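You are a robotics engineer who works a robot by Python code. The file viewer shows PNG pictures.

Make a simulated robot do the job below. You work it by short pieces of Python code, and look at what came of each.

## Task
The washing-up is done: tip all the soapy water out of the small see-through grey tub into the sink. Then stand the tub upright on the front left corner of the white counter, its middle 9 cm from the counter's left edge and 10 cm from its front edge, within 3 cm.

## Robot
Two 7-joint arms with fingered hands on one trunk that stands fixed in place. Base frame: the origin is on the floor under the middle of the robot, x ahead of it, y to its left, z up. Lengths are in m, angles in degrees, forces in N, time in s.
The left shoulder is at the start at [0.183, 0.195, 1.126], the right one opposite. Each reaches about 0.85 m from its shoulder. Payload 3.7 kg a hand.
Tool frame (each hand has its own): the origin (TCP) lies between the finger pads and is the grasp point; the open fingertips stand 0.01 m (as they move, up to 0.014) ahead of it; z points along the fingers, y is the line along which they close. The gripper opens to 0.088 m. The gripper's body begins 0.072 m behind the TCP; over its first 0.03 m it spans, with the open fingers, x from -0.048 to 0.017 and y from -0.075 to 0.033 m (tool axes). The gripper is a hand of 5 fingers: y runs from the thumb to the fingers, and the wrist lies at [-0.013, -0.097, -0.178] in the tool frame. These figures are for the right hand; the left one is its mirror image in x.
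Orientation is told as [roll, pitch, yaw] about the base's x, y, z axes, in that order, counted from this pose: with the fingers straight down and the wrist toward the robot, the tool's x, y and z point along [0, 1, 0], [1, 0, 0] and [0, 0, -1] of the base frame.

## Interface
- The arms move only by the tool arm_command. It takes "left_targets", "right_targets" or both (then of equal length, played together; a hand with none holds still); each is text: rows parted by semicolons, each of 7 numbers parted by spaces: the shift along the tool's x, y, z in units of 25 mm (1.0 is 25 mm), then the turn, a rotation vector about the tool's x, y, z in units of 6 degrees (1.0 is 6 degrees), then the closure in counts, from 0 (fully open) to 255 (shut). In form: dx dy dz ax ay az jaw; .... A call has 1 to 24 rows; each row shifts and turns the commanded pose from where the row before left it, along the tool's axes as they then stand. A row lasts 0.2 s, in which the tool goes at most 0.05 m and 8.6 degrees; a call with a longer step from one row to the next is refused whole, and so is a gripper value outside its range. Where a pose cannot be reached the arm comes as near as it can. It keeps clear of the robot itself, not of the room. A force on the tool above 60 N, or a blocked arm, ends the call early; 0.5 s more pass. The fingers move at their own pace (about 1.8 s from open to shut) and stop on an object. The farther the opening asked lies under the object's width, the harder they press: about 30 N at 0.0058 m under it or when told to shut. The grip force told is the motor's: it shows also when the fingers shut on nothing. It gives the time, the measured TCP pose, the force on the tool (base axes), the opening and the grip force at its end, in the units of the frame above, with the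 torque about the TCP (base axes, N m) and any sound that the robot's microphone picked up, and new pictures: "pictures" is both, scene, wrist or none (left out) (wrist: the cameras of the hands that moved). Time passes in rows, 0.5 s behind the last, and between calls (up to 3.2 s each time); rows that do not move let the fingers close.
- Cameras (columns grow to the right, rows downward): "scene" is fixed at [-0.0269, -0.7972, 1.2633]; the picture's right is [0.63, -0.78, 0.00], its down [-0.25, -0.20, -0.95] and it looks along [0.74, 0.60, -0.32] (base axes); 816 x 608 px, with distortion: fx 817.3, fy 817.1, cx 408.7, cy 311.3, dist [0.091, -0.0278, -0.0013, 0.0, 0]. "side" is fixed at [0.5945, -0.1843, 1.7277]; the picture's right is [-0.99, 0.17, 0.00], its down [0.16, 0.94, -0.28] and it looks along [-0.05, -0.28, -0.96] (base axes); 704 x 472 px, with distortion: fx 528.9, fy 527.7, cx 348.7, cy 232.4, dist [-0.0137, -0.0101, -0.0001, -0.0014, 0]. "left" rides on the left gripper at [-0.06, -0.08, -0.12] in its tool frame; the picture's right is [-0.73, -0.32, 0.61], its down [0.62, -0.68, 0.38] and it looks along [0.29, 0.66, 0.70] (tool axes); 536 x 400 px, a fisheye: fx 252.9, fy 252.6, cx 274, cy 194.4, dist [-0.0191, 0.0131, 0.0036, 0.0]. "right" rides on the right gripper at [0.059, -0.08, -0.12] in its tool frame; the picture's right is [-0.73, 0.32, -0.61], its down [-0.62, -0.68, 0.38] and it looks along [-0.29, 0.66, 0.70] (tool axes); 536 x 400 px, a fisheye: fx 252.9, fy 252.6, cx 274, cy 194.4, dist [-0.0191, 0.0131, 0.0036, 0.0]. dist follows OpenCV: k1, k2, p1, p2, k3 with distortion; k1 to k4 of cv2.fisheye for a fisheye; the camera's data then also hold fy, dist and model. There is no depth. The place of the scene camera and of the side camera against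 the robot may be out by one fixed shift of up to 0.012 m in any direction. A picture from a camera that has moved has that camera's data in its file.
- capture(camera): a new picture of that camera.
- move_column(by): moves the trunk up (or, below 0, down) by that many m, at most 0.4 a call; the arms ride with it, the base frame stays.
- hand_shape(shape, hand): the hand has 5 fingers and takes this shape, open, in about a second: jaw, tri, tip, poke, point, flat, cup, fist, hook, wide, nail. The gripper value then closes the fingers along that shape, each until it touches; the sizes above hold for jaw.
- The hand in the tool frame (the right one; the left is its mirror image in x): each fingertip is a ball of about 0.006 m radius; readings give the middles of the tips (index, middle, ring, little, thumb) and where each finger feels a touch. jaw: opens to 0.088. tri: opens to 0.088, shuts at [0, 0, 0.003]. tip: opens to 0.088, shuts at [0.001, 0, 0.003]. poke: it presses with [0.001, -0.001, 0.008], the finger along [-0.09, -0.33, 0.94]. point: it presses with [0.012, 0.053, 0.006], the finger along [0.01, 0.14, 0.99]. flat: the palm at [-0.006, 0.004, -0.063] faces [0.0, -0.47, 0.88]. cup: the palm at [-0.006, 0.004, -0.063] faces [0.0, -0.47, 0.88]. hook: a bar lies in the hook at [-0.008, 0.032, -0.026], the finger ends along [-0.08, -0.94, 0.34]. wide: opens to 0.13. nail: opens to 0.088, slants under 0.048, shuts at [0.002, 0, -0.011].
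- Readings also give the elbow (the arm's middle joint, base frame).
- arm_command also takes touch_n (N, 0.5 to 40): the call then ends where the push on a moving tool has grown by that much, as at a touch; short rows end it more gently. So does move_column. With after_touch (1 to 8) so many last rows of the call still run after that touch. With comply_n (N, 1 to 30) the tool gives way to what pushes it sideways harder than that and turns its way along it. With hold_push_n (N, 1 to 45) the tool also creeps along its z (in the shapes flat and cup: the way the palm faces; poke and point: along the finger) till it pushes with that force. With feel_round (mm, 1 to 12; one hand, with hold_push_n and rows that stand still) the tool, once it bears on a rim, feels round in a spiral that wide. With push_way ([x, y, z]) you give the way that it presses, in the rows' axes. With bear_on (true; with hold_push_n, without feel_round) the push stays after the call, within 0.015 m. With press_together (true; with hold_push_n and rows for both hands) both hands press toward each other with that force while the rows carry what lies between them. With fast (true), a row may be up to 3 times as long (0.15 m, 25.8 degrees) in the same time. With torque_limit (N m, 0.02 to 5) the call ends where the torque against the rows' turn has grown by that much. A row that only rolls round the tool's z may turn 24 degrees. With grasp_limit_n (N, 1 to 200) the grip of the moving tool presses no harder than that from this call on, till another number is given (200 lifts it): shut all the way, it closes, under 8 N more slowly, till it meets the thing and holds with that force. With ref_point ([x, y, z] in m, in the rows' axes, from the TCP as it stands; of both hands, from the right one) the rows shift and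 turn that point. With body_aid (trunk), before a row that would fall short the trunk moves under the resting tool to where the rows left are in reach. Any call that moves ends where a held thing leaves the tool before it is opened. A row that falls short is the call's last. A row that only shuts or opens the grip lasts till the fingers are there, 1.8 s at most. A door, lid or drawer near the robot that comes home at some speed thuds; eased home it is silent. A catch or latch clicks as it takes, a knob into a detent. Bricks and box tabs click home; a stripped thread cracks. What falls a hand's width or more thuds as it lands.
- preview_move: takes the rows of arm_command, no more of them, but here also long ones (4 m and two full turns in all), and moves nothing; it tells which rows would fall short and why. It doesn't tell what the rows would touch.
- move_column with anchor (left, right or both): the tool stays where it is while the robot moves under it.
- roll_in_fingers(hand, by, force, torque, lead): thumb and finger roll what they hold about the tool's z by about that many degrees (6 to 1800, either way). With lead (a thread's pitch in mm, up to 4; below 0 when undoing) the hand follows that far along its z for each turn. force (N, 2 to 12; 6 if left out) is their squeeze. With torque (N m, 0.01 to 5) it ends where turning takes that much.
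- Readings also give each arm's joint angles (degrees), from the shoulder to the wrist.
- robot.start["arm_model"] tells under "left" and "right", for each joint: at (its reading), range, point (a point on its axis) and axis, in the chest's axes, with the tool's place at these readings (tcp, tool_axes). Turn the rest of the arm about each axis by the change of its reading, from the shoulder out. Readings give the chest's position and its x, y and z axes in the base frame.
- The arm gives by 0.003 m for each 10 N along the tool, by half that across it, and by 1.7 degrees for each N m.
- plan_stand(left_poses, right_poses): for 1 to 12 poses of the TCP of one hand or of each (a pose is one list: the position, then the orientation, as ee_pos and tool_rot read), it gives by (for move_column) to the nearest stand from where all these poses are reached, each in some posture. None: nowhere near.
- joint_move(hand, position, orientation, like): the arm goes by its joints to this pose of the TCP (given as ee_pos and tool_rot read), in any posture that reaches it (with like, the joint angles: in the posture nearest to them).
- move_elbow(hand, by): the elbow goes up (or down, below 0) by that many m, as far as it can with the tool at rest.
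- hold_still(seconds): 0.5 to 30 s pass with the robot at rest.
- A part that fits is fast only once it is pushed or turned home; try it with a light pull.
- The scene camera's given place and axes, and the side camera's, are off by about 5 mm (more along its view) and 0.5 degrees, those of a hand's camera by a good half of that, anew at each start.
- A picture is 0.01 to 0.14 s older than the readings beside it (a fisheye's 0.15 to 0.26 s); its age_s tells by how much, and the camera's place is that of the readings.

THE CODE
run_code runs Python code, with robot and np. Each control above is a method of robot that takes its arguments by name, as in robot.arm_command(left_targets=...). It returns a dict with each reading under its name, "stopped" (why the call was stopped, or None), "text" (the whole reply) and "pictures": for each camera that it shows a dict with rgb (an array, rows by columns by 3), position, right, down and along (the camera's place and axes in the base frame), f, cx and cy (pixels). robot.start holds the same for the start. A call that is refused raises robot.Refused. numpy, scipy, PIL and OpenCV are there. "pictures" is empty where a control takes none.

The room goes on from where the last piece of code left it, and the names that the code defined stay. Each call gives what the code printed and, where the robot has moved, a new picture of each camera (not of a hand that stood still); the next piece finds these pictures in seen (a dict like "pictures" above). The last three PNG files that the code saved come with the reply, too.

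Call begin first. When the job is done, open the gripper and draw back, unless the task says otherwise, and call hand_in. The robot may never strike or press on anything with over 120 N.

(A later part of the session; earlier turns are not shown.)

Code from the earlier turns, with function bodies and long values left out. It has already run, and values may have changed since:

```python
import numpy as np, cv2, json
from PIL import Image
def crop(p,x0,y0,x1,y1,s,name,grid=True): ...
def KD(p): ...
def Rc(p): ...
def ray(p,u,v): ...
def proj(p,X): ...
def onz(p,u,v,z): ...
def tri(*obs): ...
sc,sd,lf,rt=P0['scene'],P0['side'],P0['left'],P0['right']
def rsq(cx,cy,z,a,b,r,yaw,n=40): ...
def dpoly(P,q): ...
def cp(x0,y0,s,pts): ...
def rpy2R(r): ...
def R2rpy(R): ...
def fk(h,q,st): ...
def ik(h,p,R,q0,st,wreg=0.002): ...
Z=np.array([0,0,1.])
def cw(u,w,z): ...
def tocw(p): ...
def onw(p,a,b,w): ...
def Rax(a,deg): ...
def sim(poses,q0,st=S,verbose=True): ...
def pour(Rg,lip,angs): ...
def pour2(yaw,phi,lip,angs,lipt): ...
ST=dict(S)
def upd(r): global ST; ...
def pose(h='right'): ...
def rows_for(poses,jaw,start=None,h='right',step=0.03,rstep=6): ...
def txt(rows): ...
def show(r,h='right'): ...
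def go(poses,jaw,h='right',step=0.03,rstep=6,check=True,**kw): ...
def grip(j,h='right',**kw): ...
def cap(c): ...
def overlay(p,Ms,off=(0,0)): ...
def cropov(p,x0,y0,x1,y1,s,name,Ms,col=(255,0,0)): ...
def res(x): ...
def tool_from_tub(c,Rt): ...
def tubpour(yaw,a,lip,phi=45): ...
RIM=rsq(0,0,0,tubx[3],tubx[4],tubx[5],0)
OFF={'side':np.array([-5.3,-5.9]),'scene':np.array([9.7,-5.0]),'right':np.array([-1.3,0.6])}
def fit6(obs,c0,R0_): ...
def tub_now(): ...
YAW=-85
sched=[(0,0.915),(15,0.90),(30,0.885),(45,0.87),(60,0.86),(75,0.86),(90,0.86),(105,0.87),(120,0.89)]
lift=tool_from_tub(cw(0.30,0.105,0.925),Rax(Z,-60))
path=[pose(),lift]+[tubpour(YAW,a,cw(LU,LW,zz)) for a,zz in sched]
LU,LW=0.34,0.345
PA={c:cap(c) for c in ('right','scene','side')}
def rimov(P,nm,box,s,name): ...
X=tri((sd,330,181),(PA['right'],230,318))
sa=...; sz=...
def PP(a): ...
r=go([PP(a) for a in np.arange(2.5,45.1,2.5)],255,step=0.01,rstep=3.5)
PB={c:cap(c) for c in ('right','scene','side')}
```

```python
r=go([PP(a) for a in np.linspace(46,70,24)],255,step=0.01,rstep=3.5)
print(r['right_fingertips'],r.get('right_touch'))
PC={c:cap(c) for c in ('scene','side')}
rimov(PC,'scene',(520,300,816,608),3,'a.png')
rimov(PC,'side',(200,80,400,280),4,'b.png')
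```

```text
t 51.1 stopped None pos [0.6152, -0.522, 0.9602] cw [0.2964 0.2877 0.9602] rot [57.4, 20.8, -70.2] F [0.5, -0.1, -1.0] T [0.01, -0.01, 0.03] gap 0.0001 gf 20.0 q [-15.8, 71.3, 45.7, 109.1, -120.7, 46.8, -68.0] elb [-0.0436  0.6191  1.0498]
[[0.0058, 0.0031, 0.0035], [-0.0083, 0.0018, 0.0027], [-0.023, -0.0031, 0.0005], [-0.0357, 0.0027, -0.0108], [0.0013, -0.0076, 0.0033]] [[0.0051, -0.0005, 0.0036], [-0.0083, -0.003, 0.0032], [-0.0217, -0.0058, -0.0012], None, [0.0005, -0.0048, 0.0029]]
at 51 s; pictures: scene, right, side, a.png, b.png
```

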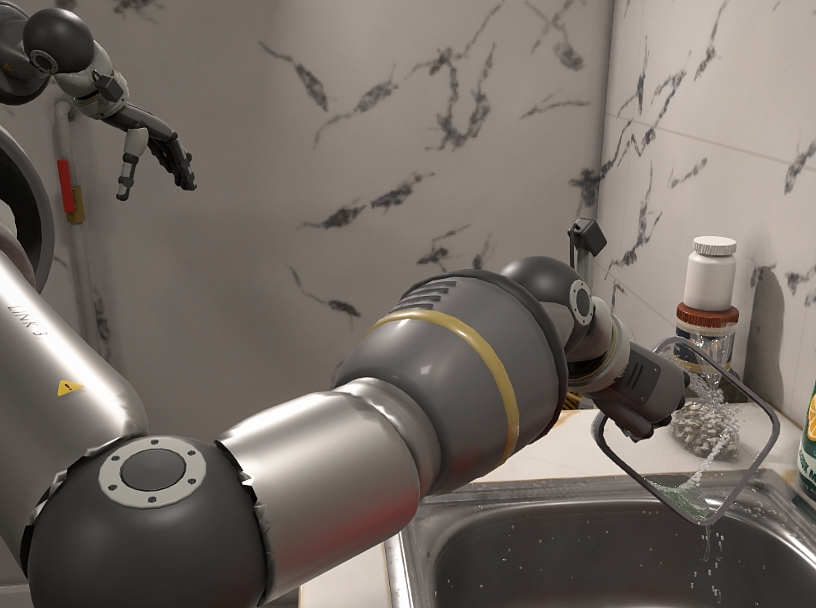

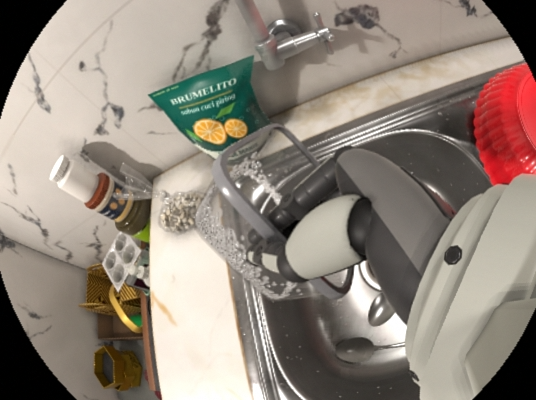

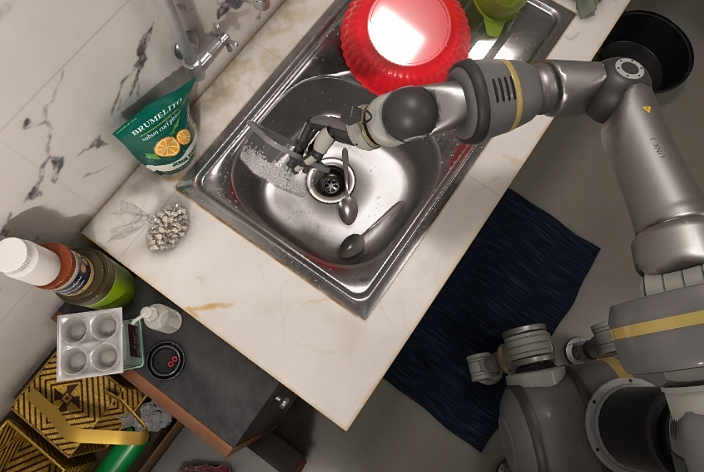

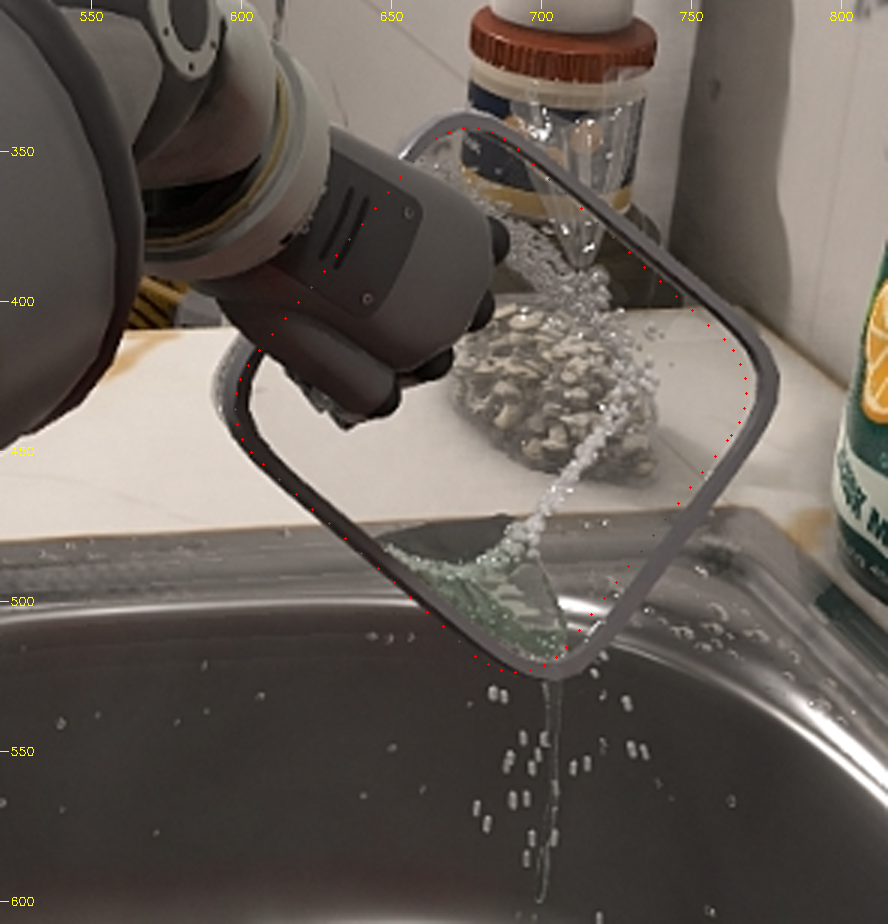

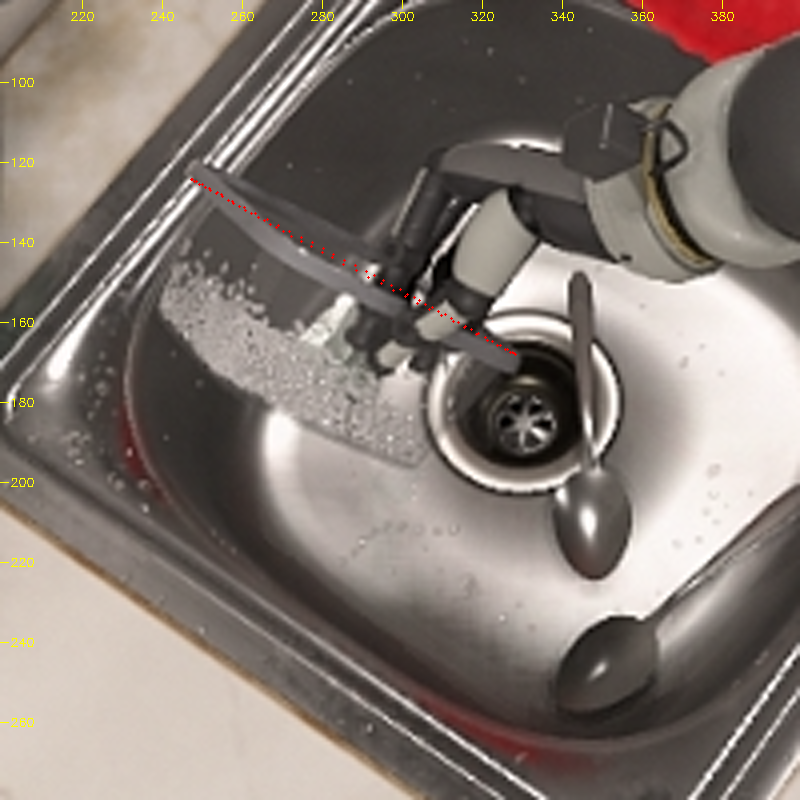

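```python
r=go([PP(a) for a in np.linspace(71,100,24)],255,step=0.01,rstep=3.5)
r=upd(robot.hold_still(seconds=3));show(r);print(r['right_fingertips'],r.get('right_touch'),r['right_mean force'])
PC={c:cap(c) for c in ('scene','side')}
rimov(PC,'scene',(520,300,816,608),3,'a.png')
rimov(PC,'side',(200,80,400,280),4,'b.png')
```

```text
t 58.9 stopped None pos [0.5743, -0.5697, 0.9855] cw [0.3012 0.3503 0.9855] rot [88.0, 32.7, -55.9] F [-1.2, 0.6, 0.0] T [0.0, 0.04, -0.01] gap 0.0001 gf 19.6 q [-10.3, 56.3, 50.4, 99.4, -84.0, 37.3, -96.6] elb [-0.0949  0.6272  0.9853]
t 61.9 stopped None pos [0.5743, -0.5695, 0.9854] cw [0.3011 0.3502 0.9854] rot [87.9, 32.6, -55.9] F [-0.8, 0.1, -0.6] T [-0.01, 0.02, -0.02] gap 0.0001 gf 20.4 q [-10.3, 56.3, 50.4, 99.4, -84.1, 37.3, -96.6] elb [-0.0949  0.6272  0.9853]
[[0.0058, 0.0031, 0.0035], [-0.0104, 0.0011, 0.0023], [-0.0232, -0.0021, -0.001], [-0.0357, 0.0027, -0.0108], [-0.0002, -0.0084, 0.0022]] [[0.0053, -0.0002, 0.0045], [-0.0092, -0.0036, 0.0033], [-0.0227, -0.0055, -0.0008], None, [-0.0007, -0.0052, 0.0019]] [0.12, 0.07, -0.45]
at 62 s; pictures: scene, right, side, a.png, b.png
```

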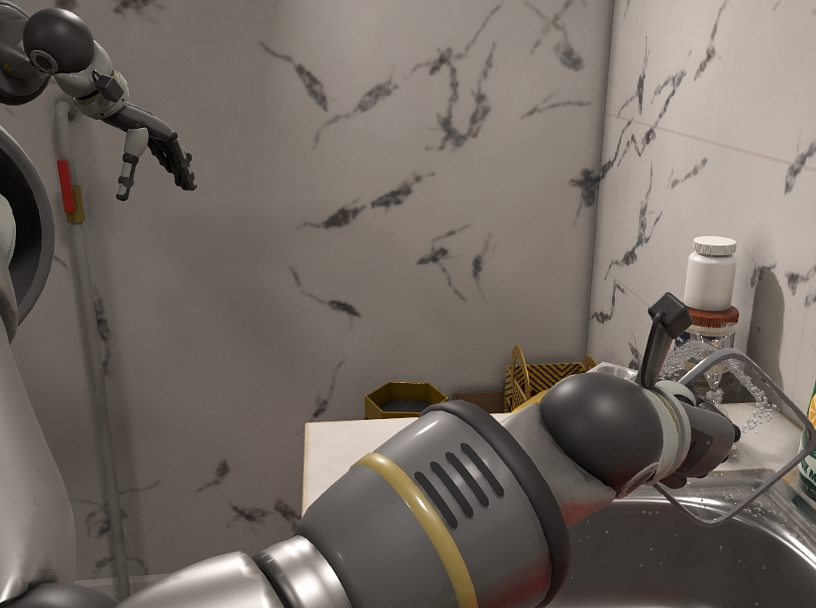

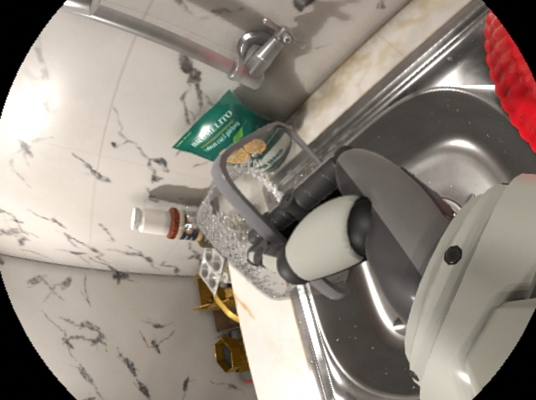

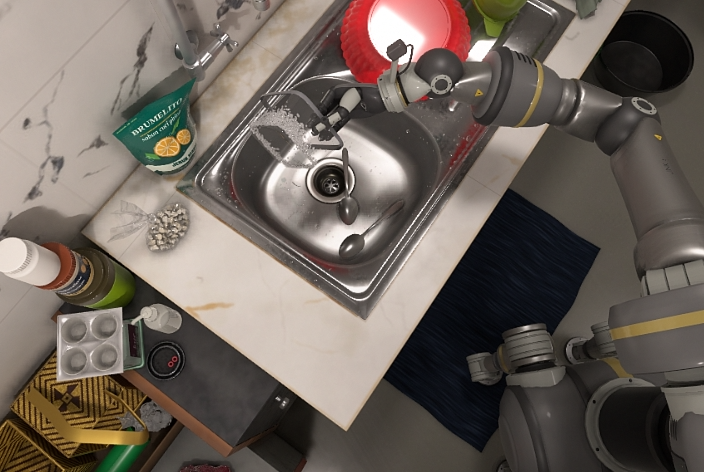

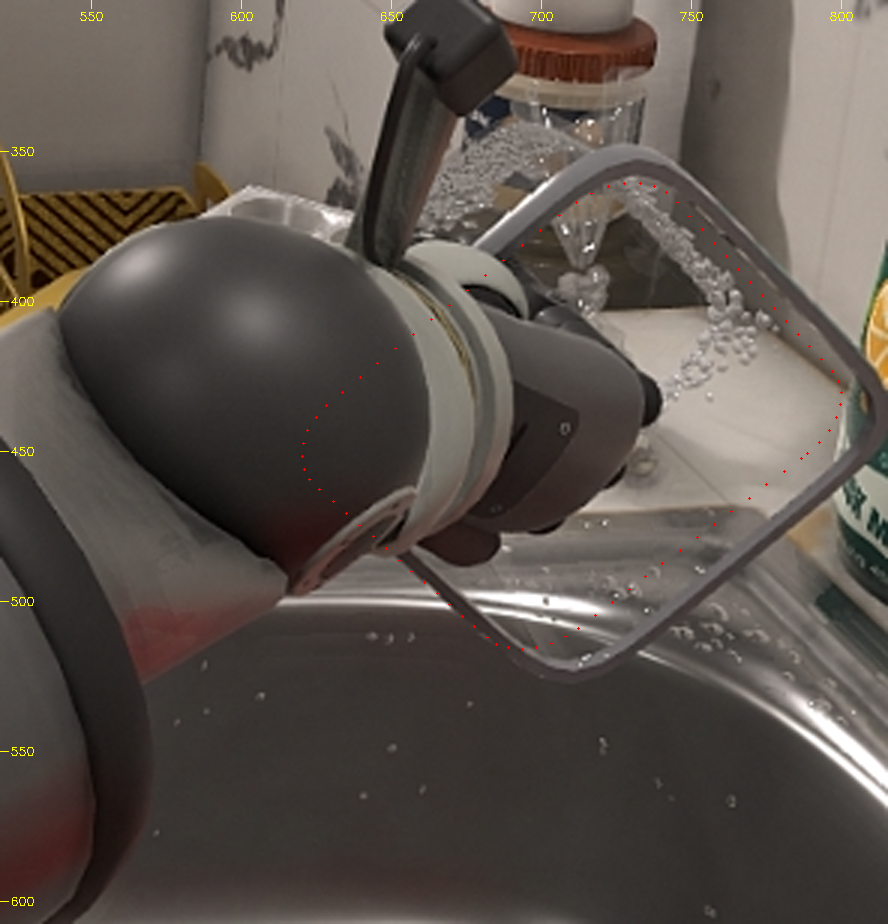

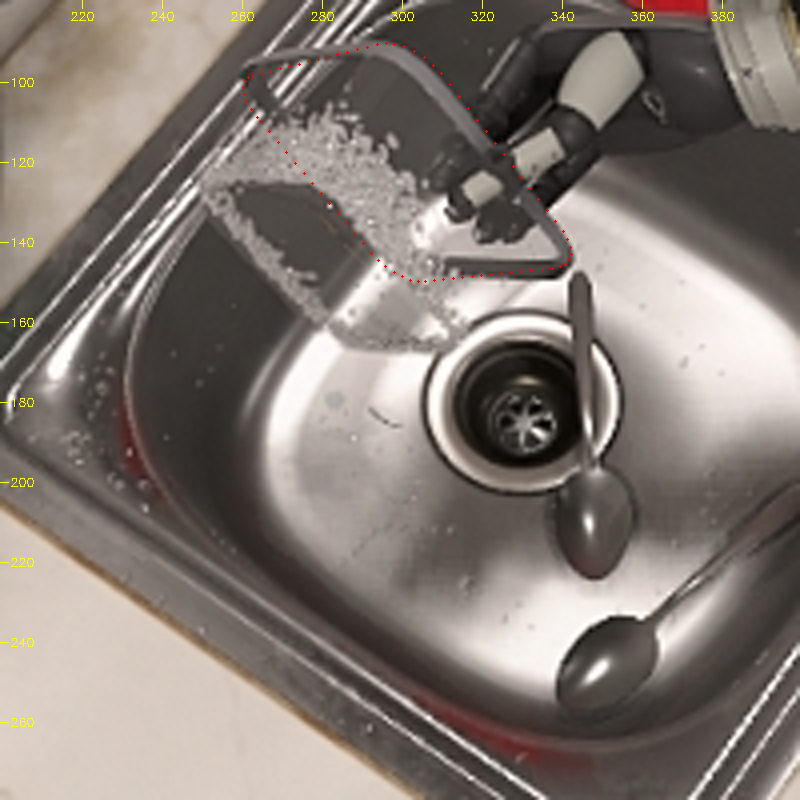

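```python
r=go([PP(a) for a in np.linspace(102,120,10)],255,step=0.01,rstep=3.5)
r=upd(robot.hold_still(seconds=8));show(r);print(r['right_fingertips'],r.get('right_touch'),r['right_mean force'])
PC={c:cap(c) for c in ('scene','side')}
crop(PC['scene'],560,300,816,608,3,'a.png')
crop(PC['side'],220,40,400,220,5,'b.png')
```

```text
t 64.3 stopped None pos [0.5495, -0.601, 0.9968] cw [0.3058 0.39   0.9968] rot [112.7, 36.1, -42.1] F [0.1, 0.1, -1.2] T [-0.03, 0.0, 0.03] gap 0.0001 gf 19.9 q [1.3, 46.6, 51.5, 91.3, -65.9, 43.6, -109.1] elb [-0.1102  0.5943  0.9271]
t 72.3 stopped None pos [0.5496, -0.601, 0.9967] cw [0.3059 0.3899 0.9967] rot [112.6, 36.0, -42.1] F [0.4, -0.7, -0.9] T [-0.01, 0.02, 0.01] gap 0.0001 gf 19.7 q [1.3, 46.6, 51.5, 91.3, -65.9, 43.5, -109.1] elb [-0.1102  0.5943  0.9271]
[[0.0048, 0.002, 0.0044], [-0.0079, 0.0011, 0.0029], [-0.0233, -0.002, -0.0002], [-0.0357, 0.0027, -0.0108], [0.0, -0.0074, 0.0014]] [[0.0052, 0.0002, 0.003], [-0.0079, -0.0018, 0.003], [-0.022, -0.0056, -0.0003], None, [0.0003, -0.0055, 0.0023]] [0.08, 0.01, -0.45]
at 72 s; pictures: scene, right, side, a.png, b.png
```

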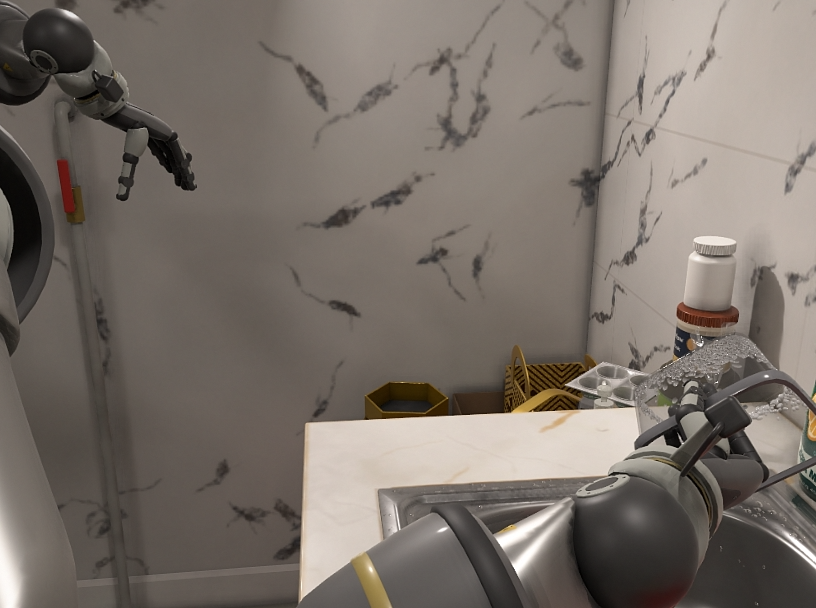

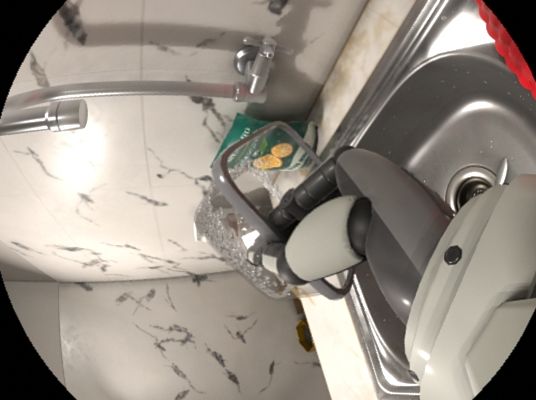

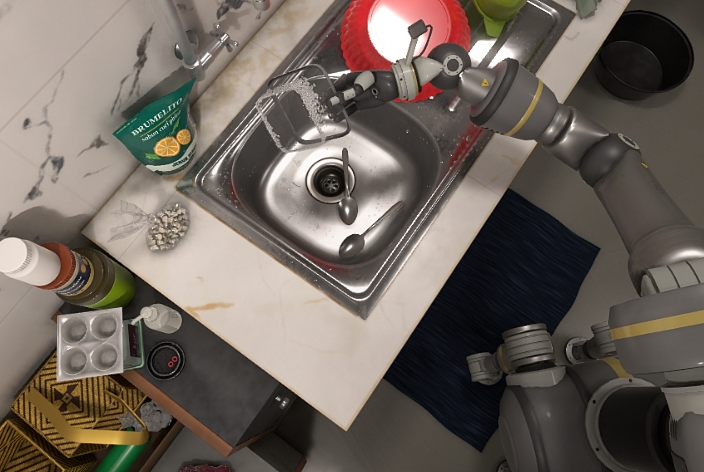

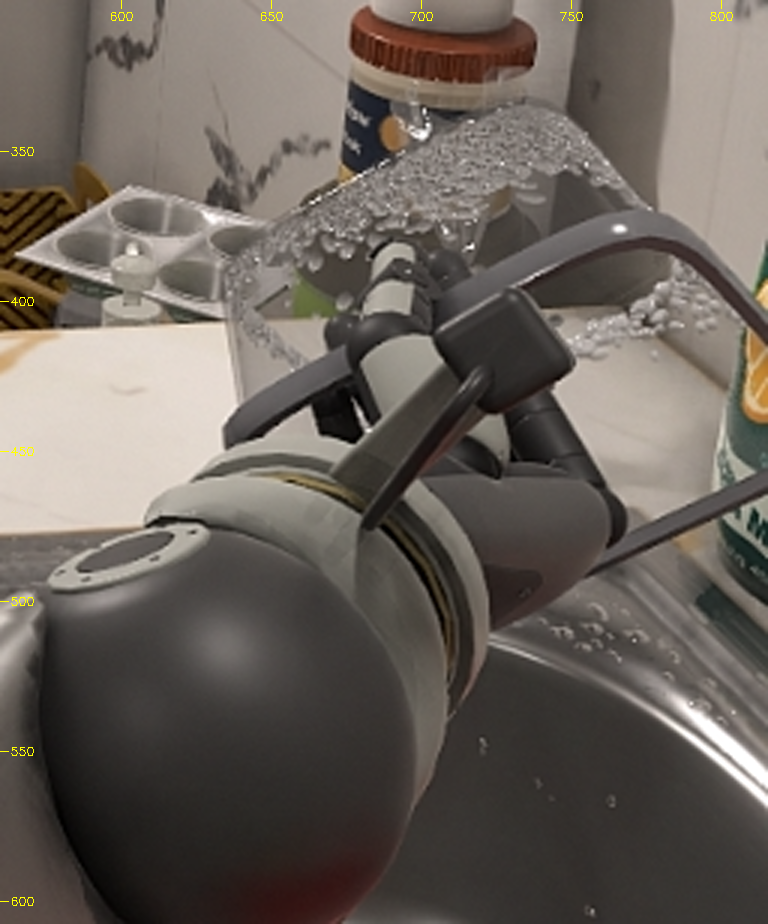

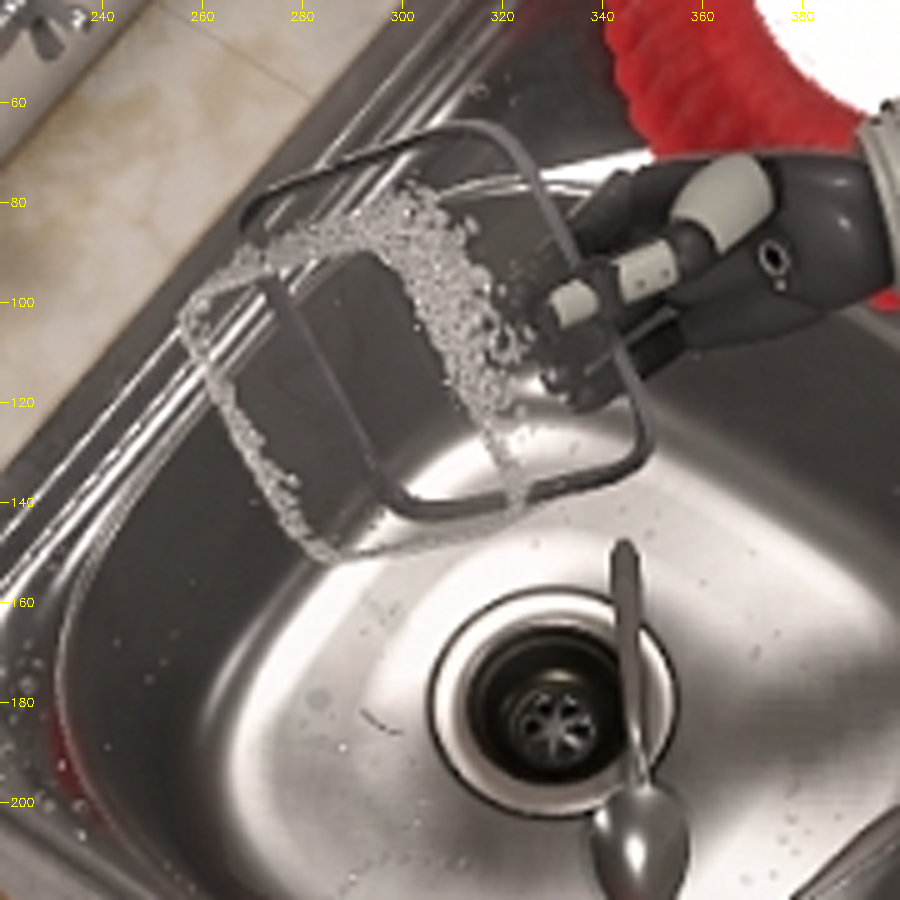

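```python
def PPb(a): return tubpour(YAW,a,cw(LU,LW,max(np.interp(a,sa,sz),0.875)+ (0.01 if a<20 else 0)))
r=go([PPb(a) for a in np.linspace(117,60,20)],255,step=0.012,rstep=4)
r=go([PPb(a) for a in np.linspace(57,0,20)],255,step=0.015,rstep=4)
print(r['right_fingertips'],r.get('right_touch'))
PD={c:cap(c) for c in ('right','scene','side')}
rimov(PD,'scene',(540,320,780,530),4,'a.png')
rimov(PD,'side',(200,100,360,260),6,'b.png')
rimov(PD,'right',(150,80,410,340),4,'c.png')
```

```text
t 76.8 stopped None pos [0.6269, -0.5084, 0.9691] cw [0.2951 0.2698 0.9691] rot [48.6, 15.4, -72.7] F [0.3, -0.6, 0.3] T [0.01, 0.03, 0.0] gap 0.0001 gf 20.0 q [-22.4, 79.0, 51.2, 111.1, -125.1, 53.7, -63.1] elb [-0.015   0.6066  1.0829]
t 81.3 stopped None pos [0.6525, -0.4782, 0.9084] cw [0.2918 0.2303 0.9084] rot [-2.1, -19.2, -71.3] F [0.0, 0.6, -0.7] T [0.06, -0.02, -0.02] gap 0.0001 gf 20.5 q [-36.6, 121.8, 38.3, 102.2, -133.1, 87.2, -57.7] elb [0.0786 0.4295 1.1954]
[[0.0062, 0.0028, 0.0036], [-0.0098, 0.0011, 0.003], [-0.0227, 0.0006, -0.0001], [-0.0357, 0.0027, -0.0108], [0.0011, -0.0082, 0.0016]] [[0.0066, 0.0006, 0.0031], [-0.0094, -0.0028, 0.0026], [-0.0228, -0.0035, -0.0006], None, [0.0001, -0.0034, 0.0031]]
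at 81 s; pictures: scene, right, side, a.png, b.png, c.png
```

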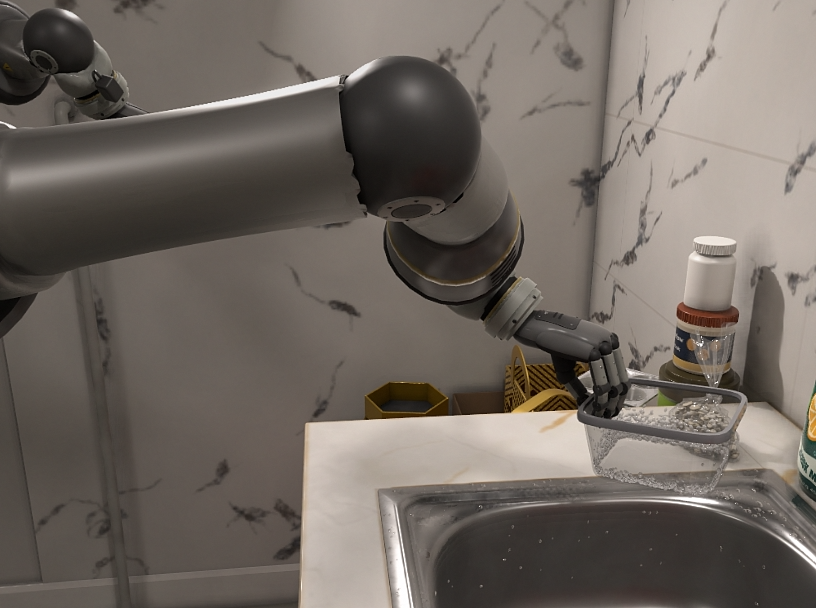

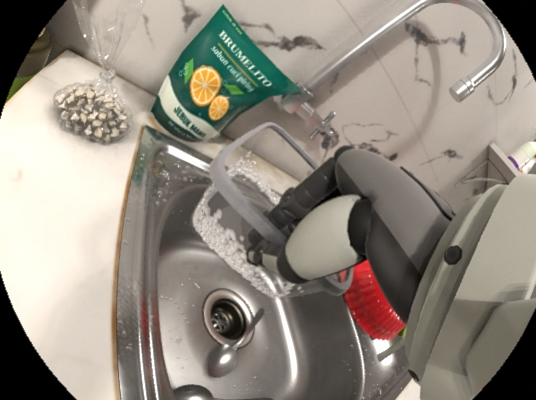

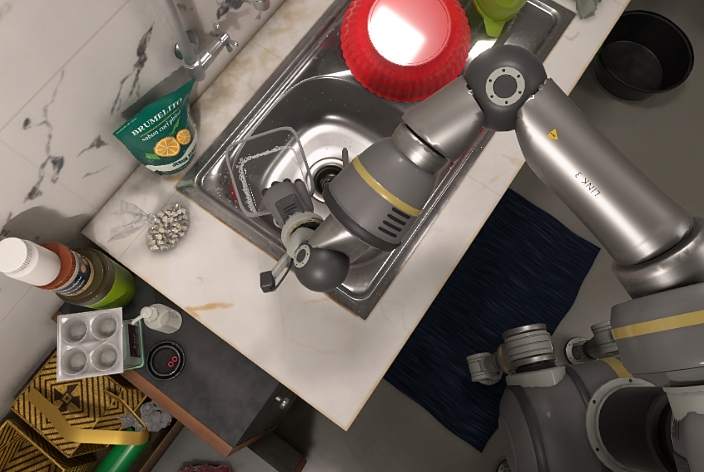

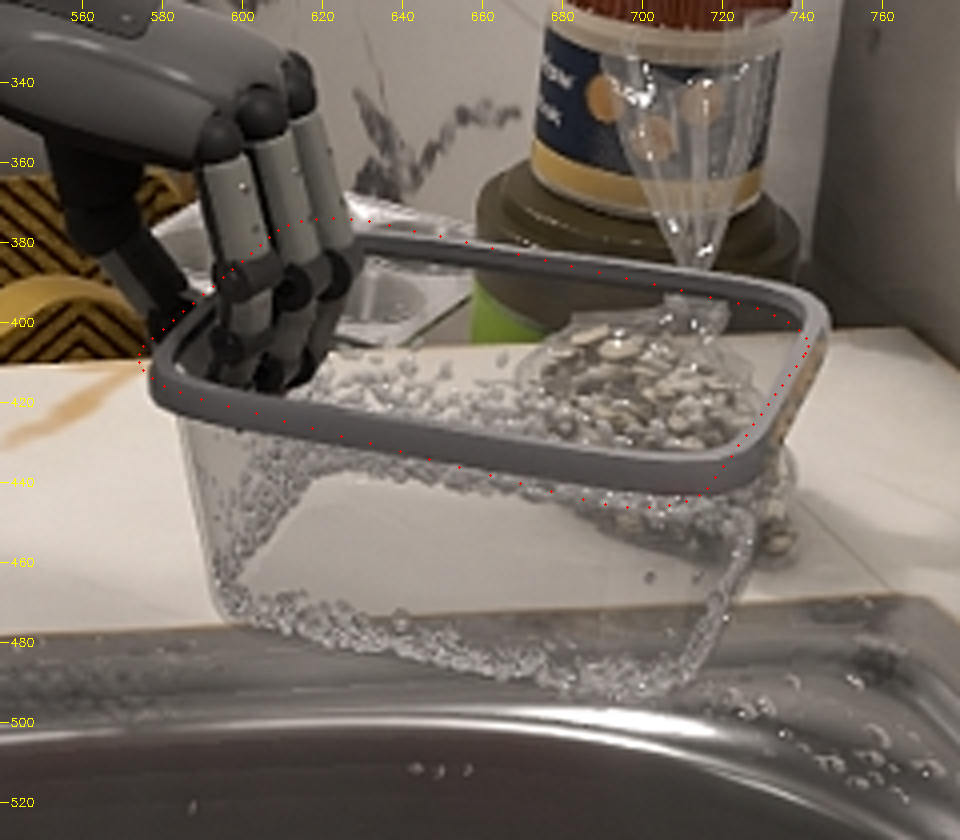

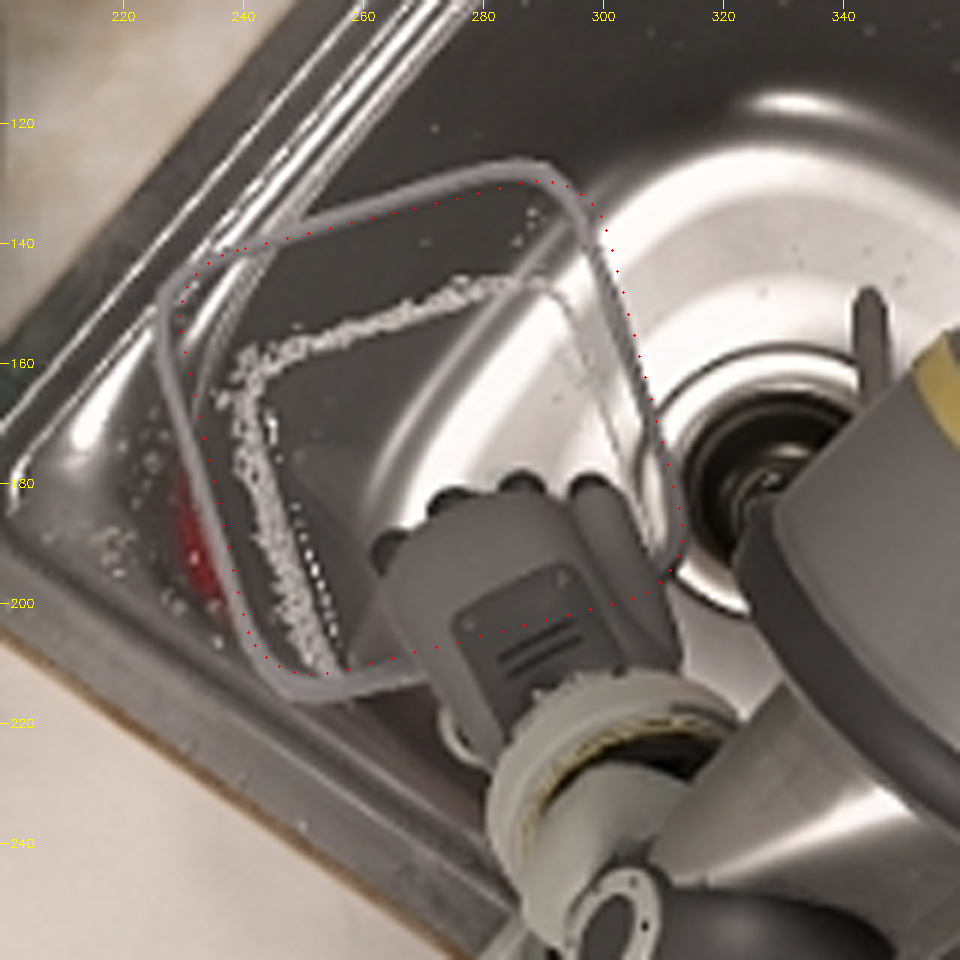

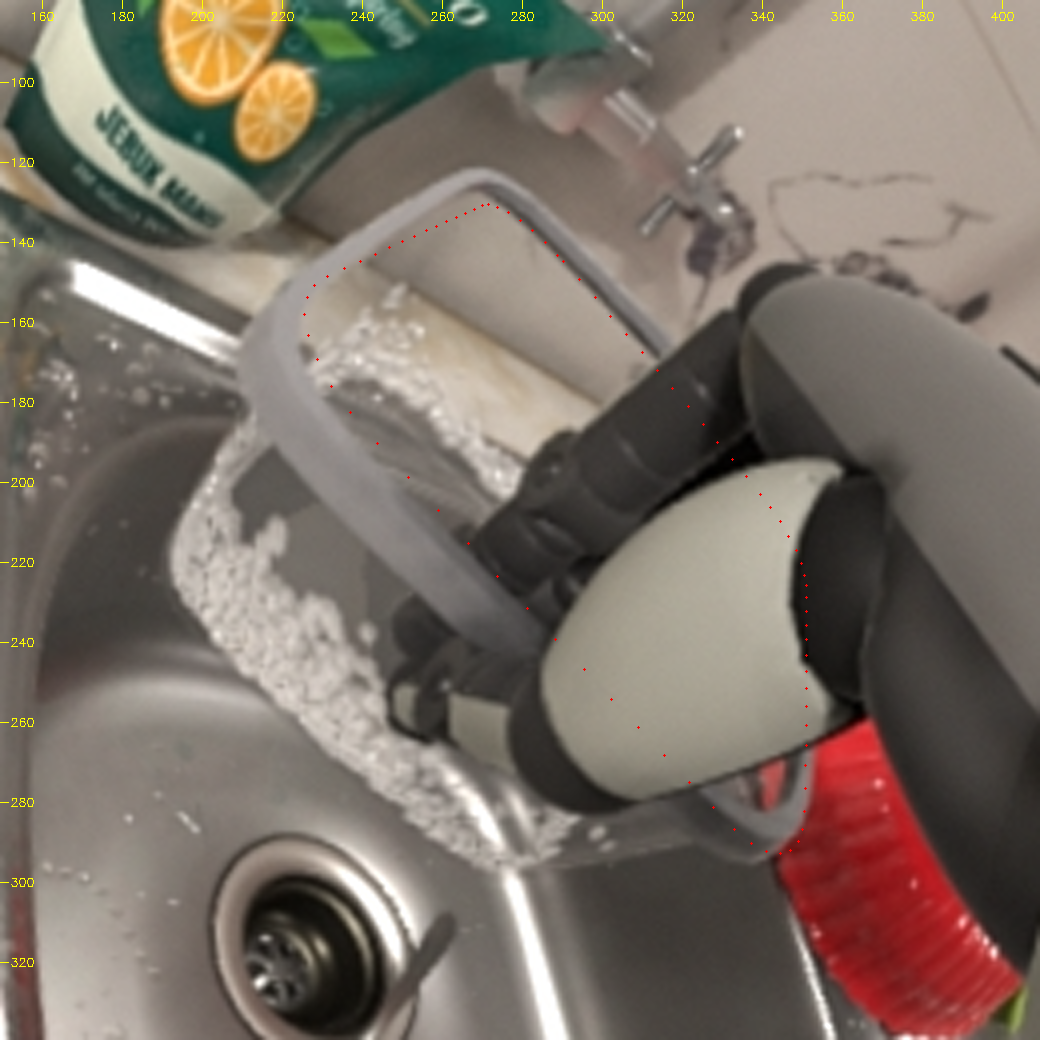

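```python
oD=[(PD['side'],'side',cp(200,100,6,[(520,168),(440,183),(330,217),(210,258),(165,310),(180,420),(220,560),(260,660),(310,692),(400,680),(590,230),(625,330),(678,520)])),
    (PD['scene'],'scene',cp(540,320,4,[(400,238),(550,252),(700,272),(790,285),(820,320),(790,390),(755,440),(700,456),(550,440),(400,415),(250,393),(170,378)])),
    (PD['right'],'right',cp(150,80,4,[(480,177),(410,213),(320,275),(285,340),(330,410),(410,490),(500,575),(540,220),(620,312),(805,790)]))]
c,Rt=tub_now()
cD,RD=fit6(oD,c,Rt)
p,R=pose();G_R=RD.T@R;G_p=RD.T@(p-cD);print(G_p)
TU,TW=0.095,0.091
w1=tool_from_tub(cw(0.24,0.15,0.935),Rax(Z,-62));w2=tool_from_tub(cw(TU,TW,0.915),Rax(Z,-46));w3=tool_from_tub(cw(TU,TW,0.862),Rax(Z,-46))
print(robot.preview_move(right_targets=txt(rows_for([w1,w2,w3],255,step=1,rstep=180)))['text'])
sim([pose(),w1,w2,w3],ST['right_joint angles'],ST)
```

```text
centre [0.337  0.2668 0.9325] rpy [ -2.8  -3.8 -81. ] res 0.86 [ 1.3  2.1 -0.1 -0.3 -1.4  0.8]
[-0.0594446   0.00397603 -0.02002374]
every row is in reach
right fingertips at the last pose, as now bent (base frame): [[0.58, -0.193, 0.84], [0.569, -0.204, 0.84], [0.559, -0.214, 0.842], [0.552, -0.223, 0.853], [0.568, -0.19, 0.839]]
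[ -36.  122.   38.  103. -133.   87.  -58.] 0.0 elb [0.08 0.43 1.19] wr [0.15 0.17 1.04]
[ -37.  128.   43.  119. -135.   88.  -52.] 0.0 elb [0.08 0.39 1.21] wr [0.04 0.13 1.06]
[ -43.  142.   48.  137. -138.   98.  -38.] 0.0 elb [0.08 0.31 1.21] wr [-0.1   0.12  1.04]
[ -51.  145.   44.  133. -144.   97.  -34.] 0.0 elb [0.08 0.29 1.17] wr [-0.1   0.12  0.99]
at 81 s; pictures: scene, side
```

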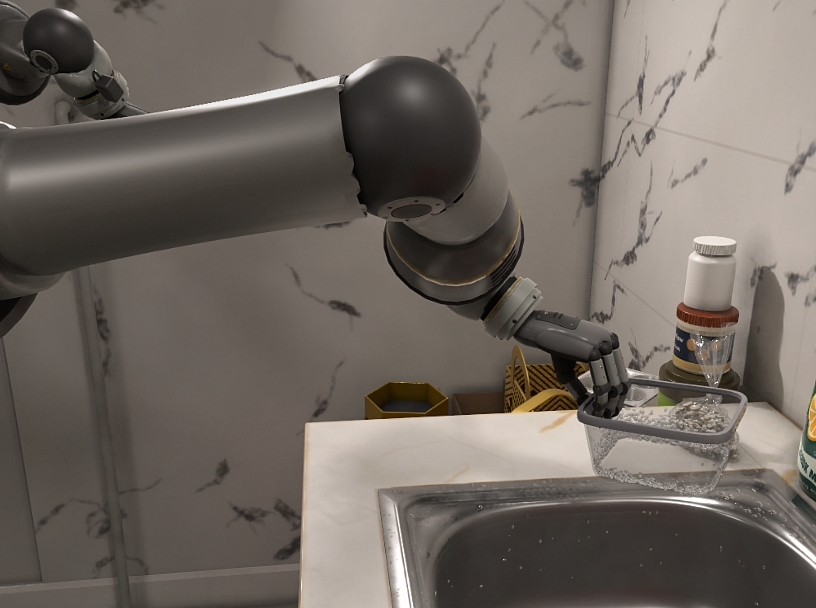

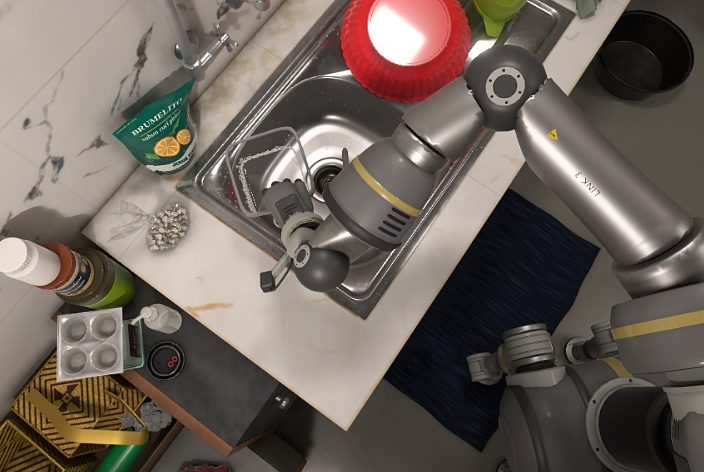

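```python
PY=-50
w2=tool_from_tub(cw(TU,TW,0.915),Rax(Z,PY))
r=go([w1],255,step=0.012,rstep=2.5)
r=go([w2],255,step=0.010,rstep=2.5)
r=upd(robot.hold_still(seconds=1.5));show(r);print(r['right_fingertips'],r.get('right_touch'),r['right_mean force'])
PE={c:cap(c) for c in ('right','scene','side')}
rimov(PE,'scene',(280,290,520,510),4,'a.png')
rimov(PE,'side',(240,290,420,450),5,'b.png')
rimov(PE,'right',(40,80,400,400),3,'c.png')
```

```text
t 84.4 stopped None pos [0.6474, -0.33, 0.9154] cw [0.1834 0.1291 0.9154] rot [1.6, -16.0, -53.6] F [-0.1, 0.2, 0.5] T [0.0, 0.0, -0.02] gap 0.0001 gf 19.8 q [-35.9, 128.4, 42.4, 119.6, -134.7, 87.6, -51.8] elb [0.08   0.3907 1.2109]
t 88.1 stopped None pos [0.5782, -0.1943, 0.8944] cw [0.0385 0.0821 0.8944] rot [1.4, -15.6, -41.1] F [0.3, -0.1, -0.5] T [0.02, 0.02, -0.01] gap 0.0001 gf 20.8 q [-42.3, 144.0, 48.2, 135.0, -133.3, 98.5, -35.8] elb [0.078  0.2959 1.2107]
t 89.6 stopped None pos [0.5783, -0.1946, 0.8943] cw [0.0388 0.0822 0.8943] rot [1.3, -15.5, -41.1] F [-0.4, 0.3, -0.7] T [0.05, 0.0, 0.04] gap 0.0001 gf 20.0 q [-42.3, 143.9, 48.1, 135.0, -133.3, 98.5, -35.8] elb [0.078  0.2959 1.2107]
[[0.0048, 0.0037, 0.0043], [-0.0089, 0.001, 0.0032], [-0.023, -0.0006, 0.0002], [-0.0357, 0.0027, -0.0108], [0.0011, -0.0082, 0.0016]] [[0.0063, 0.0003, 0.0037], [-0.0088, -0.0023, 0.0025], [-0.0224, -0.005, -0.0014], None, [0.0001, -0.0039, 0.003]] [-0.21, -0.05, -0.63]
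at 90 s; pictures: scene, right, side, a.png, b.png, c.png
```

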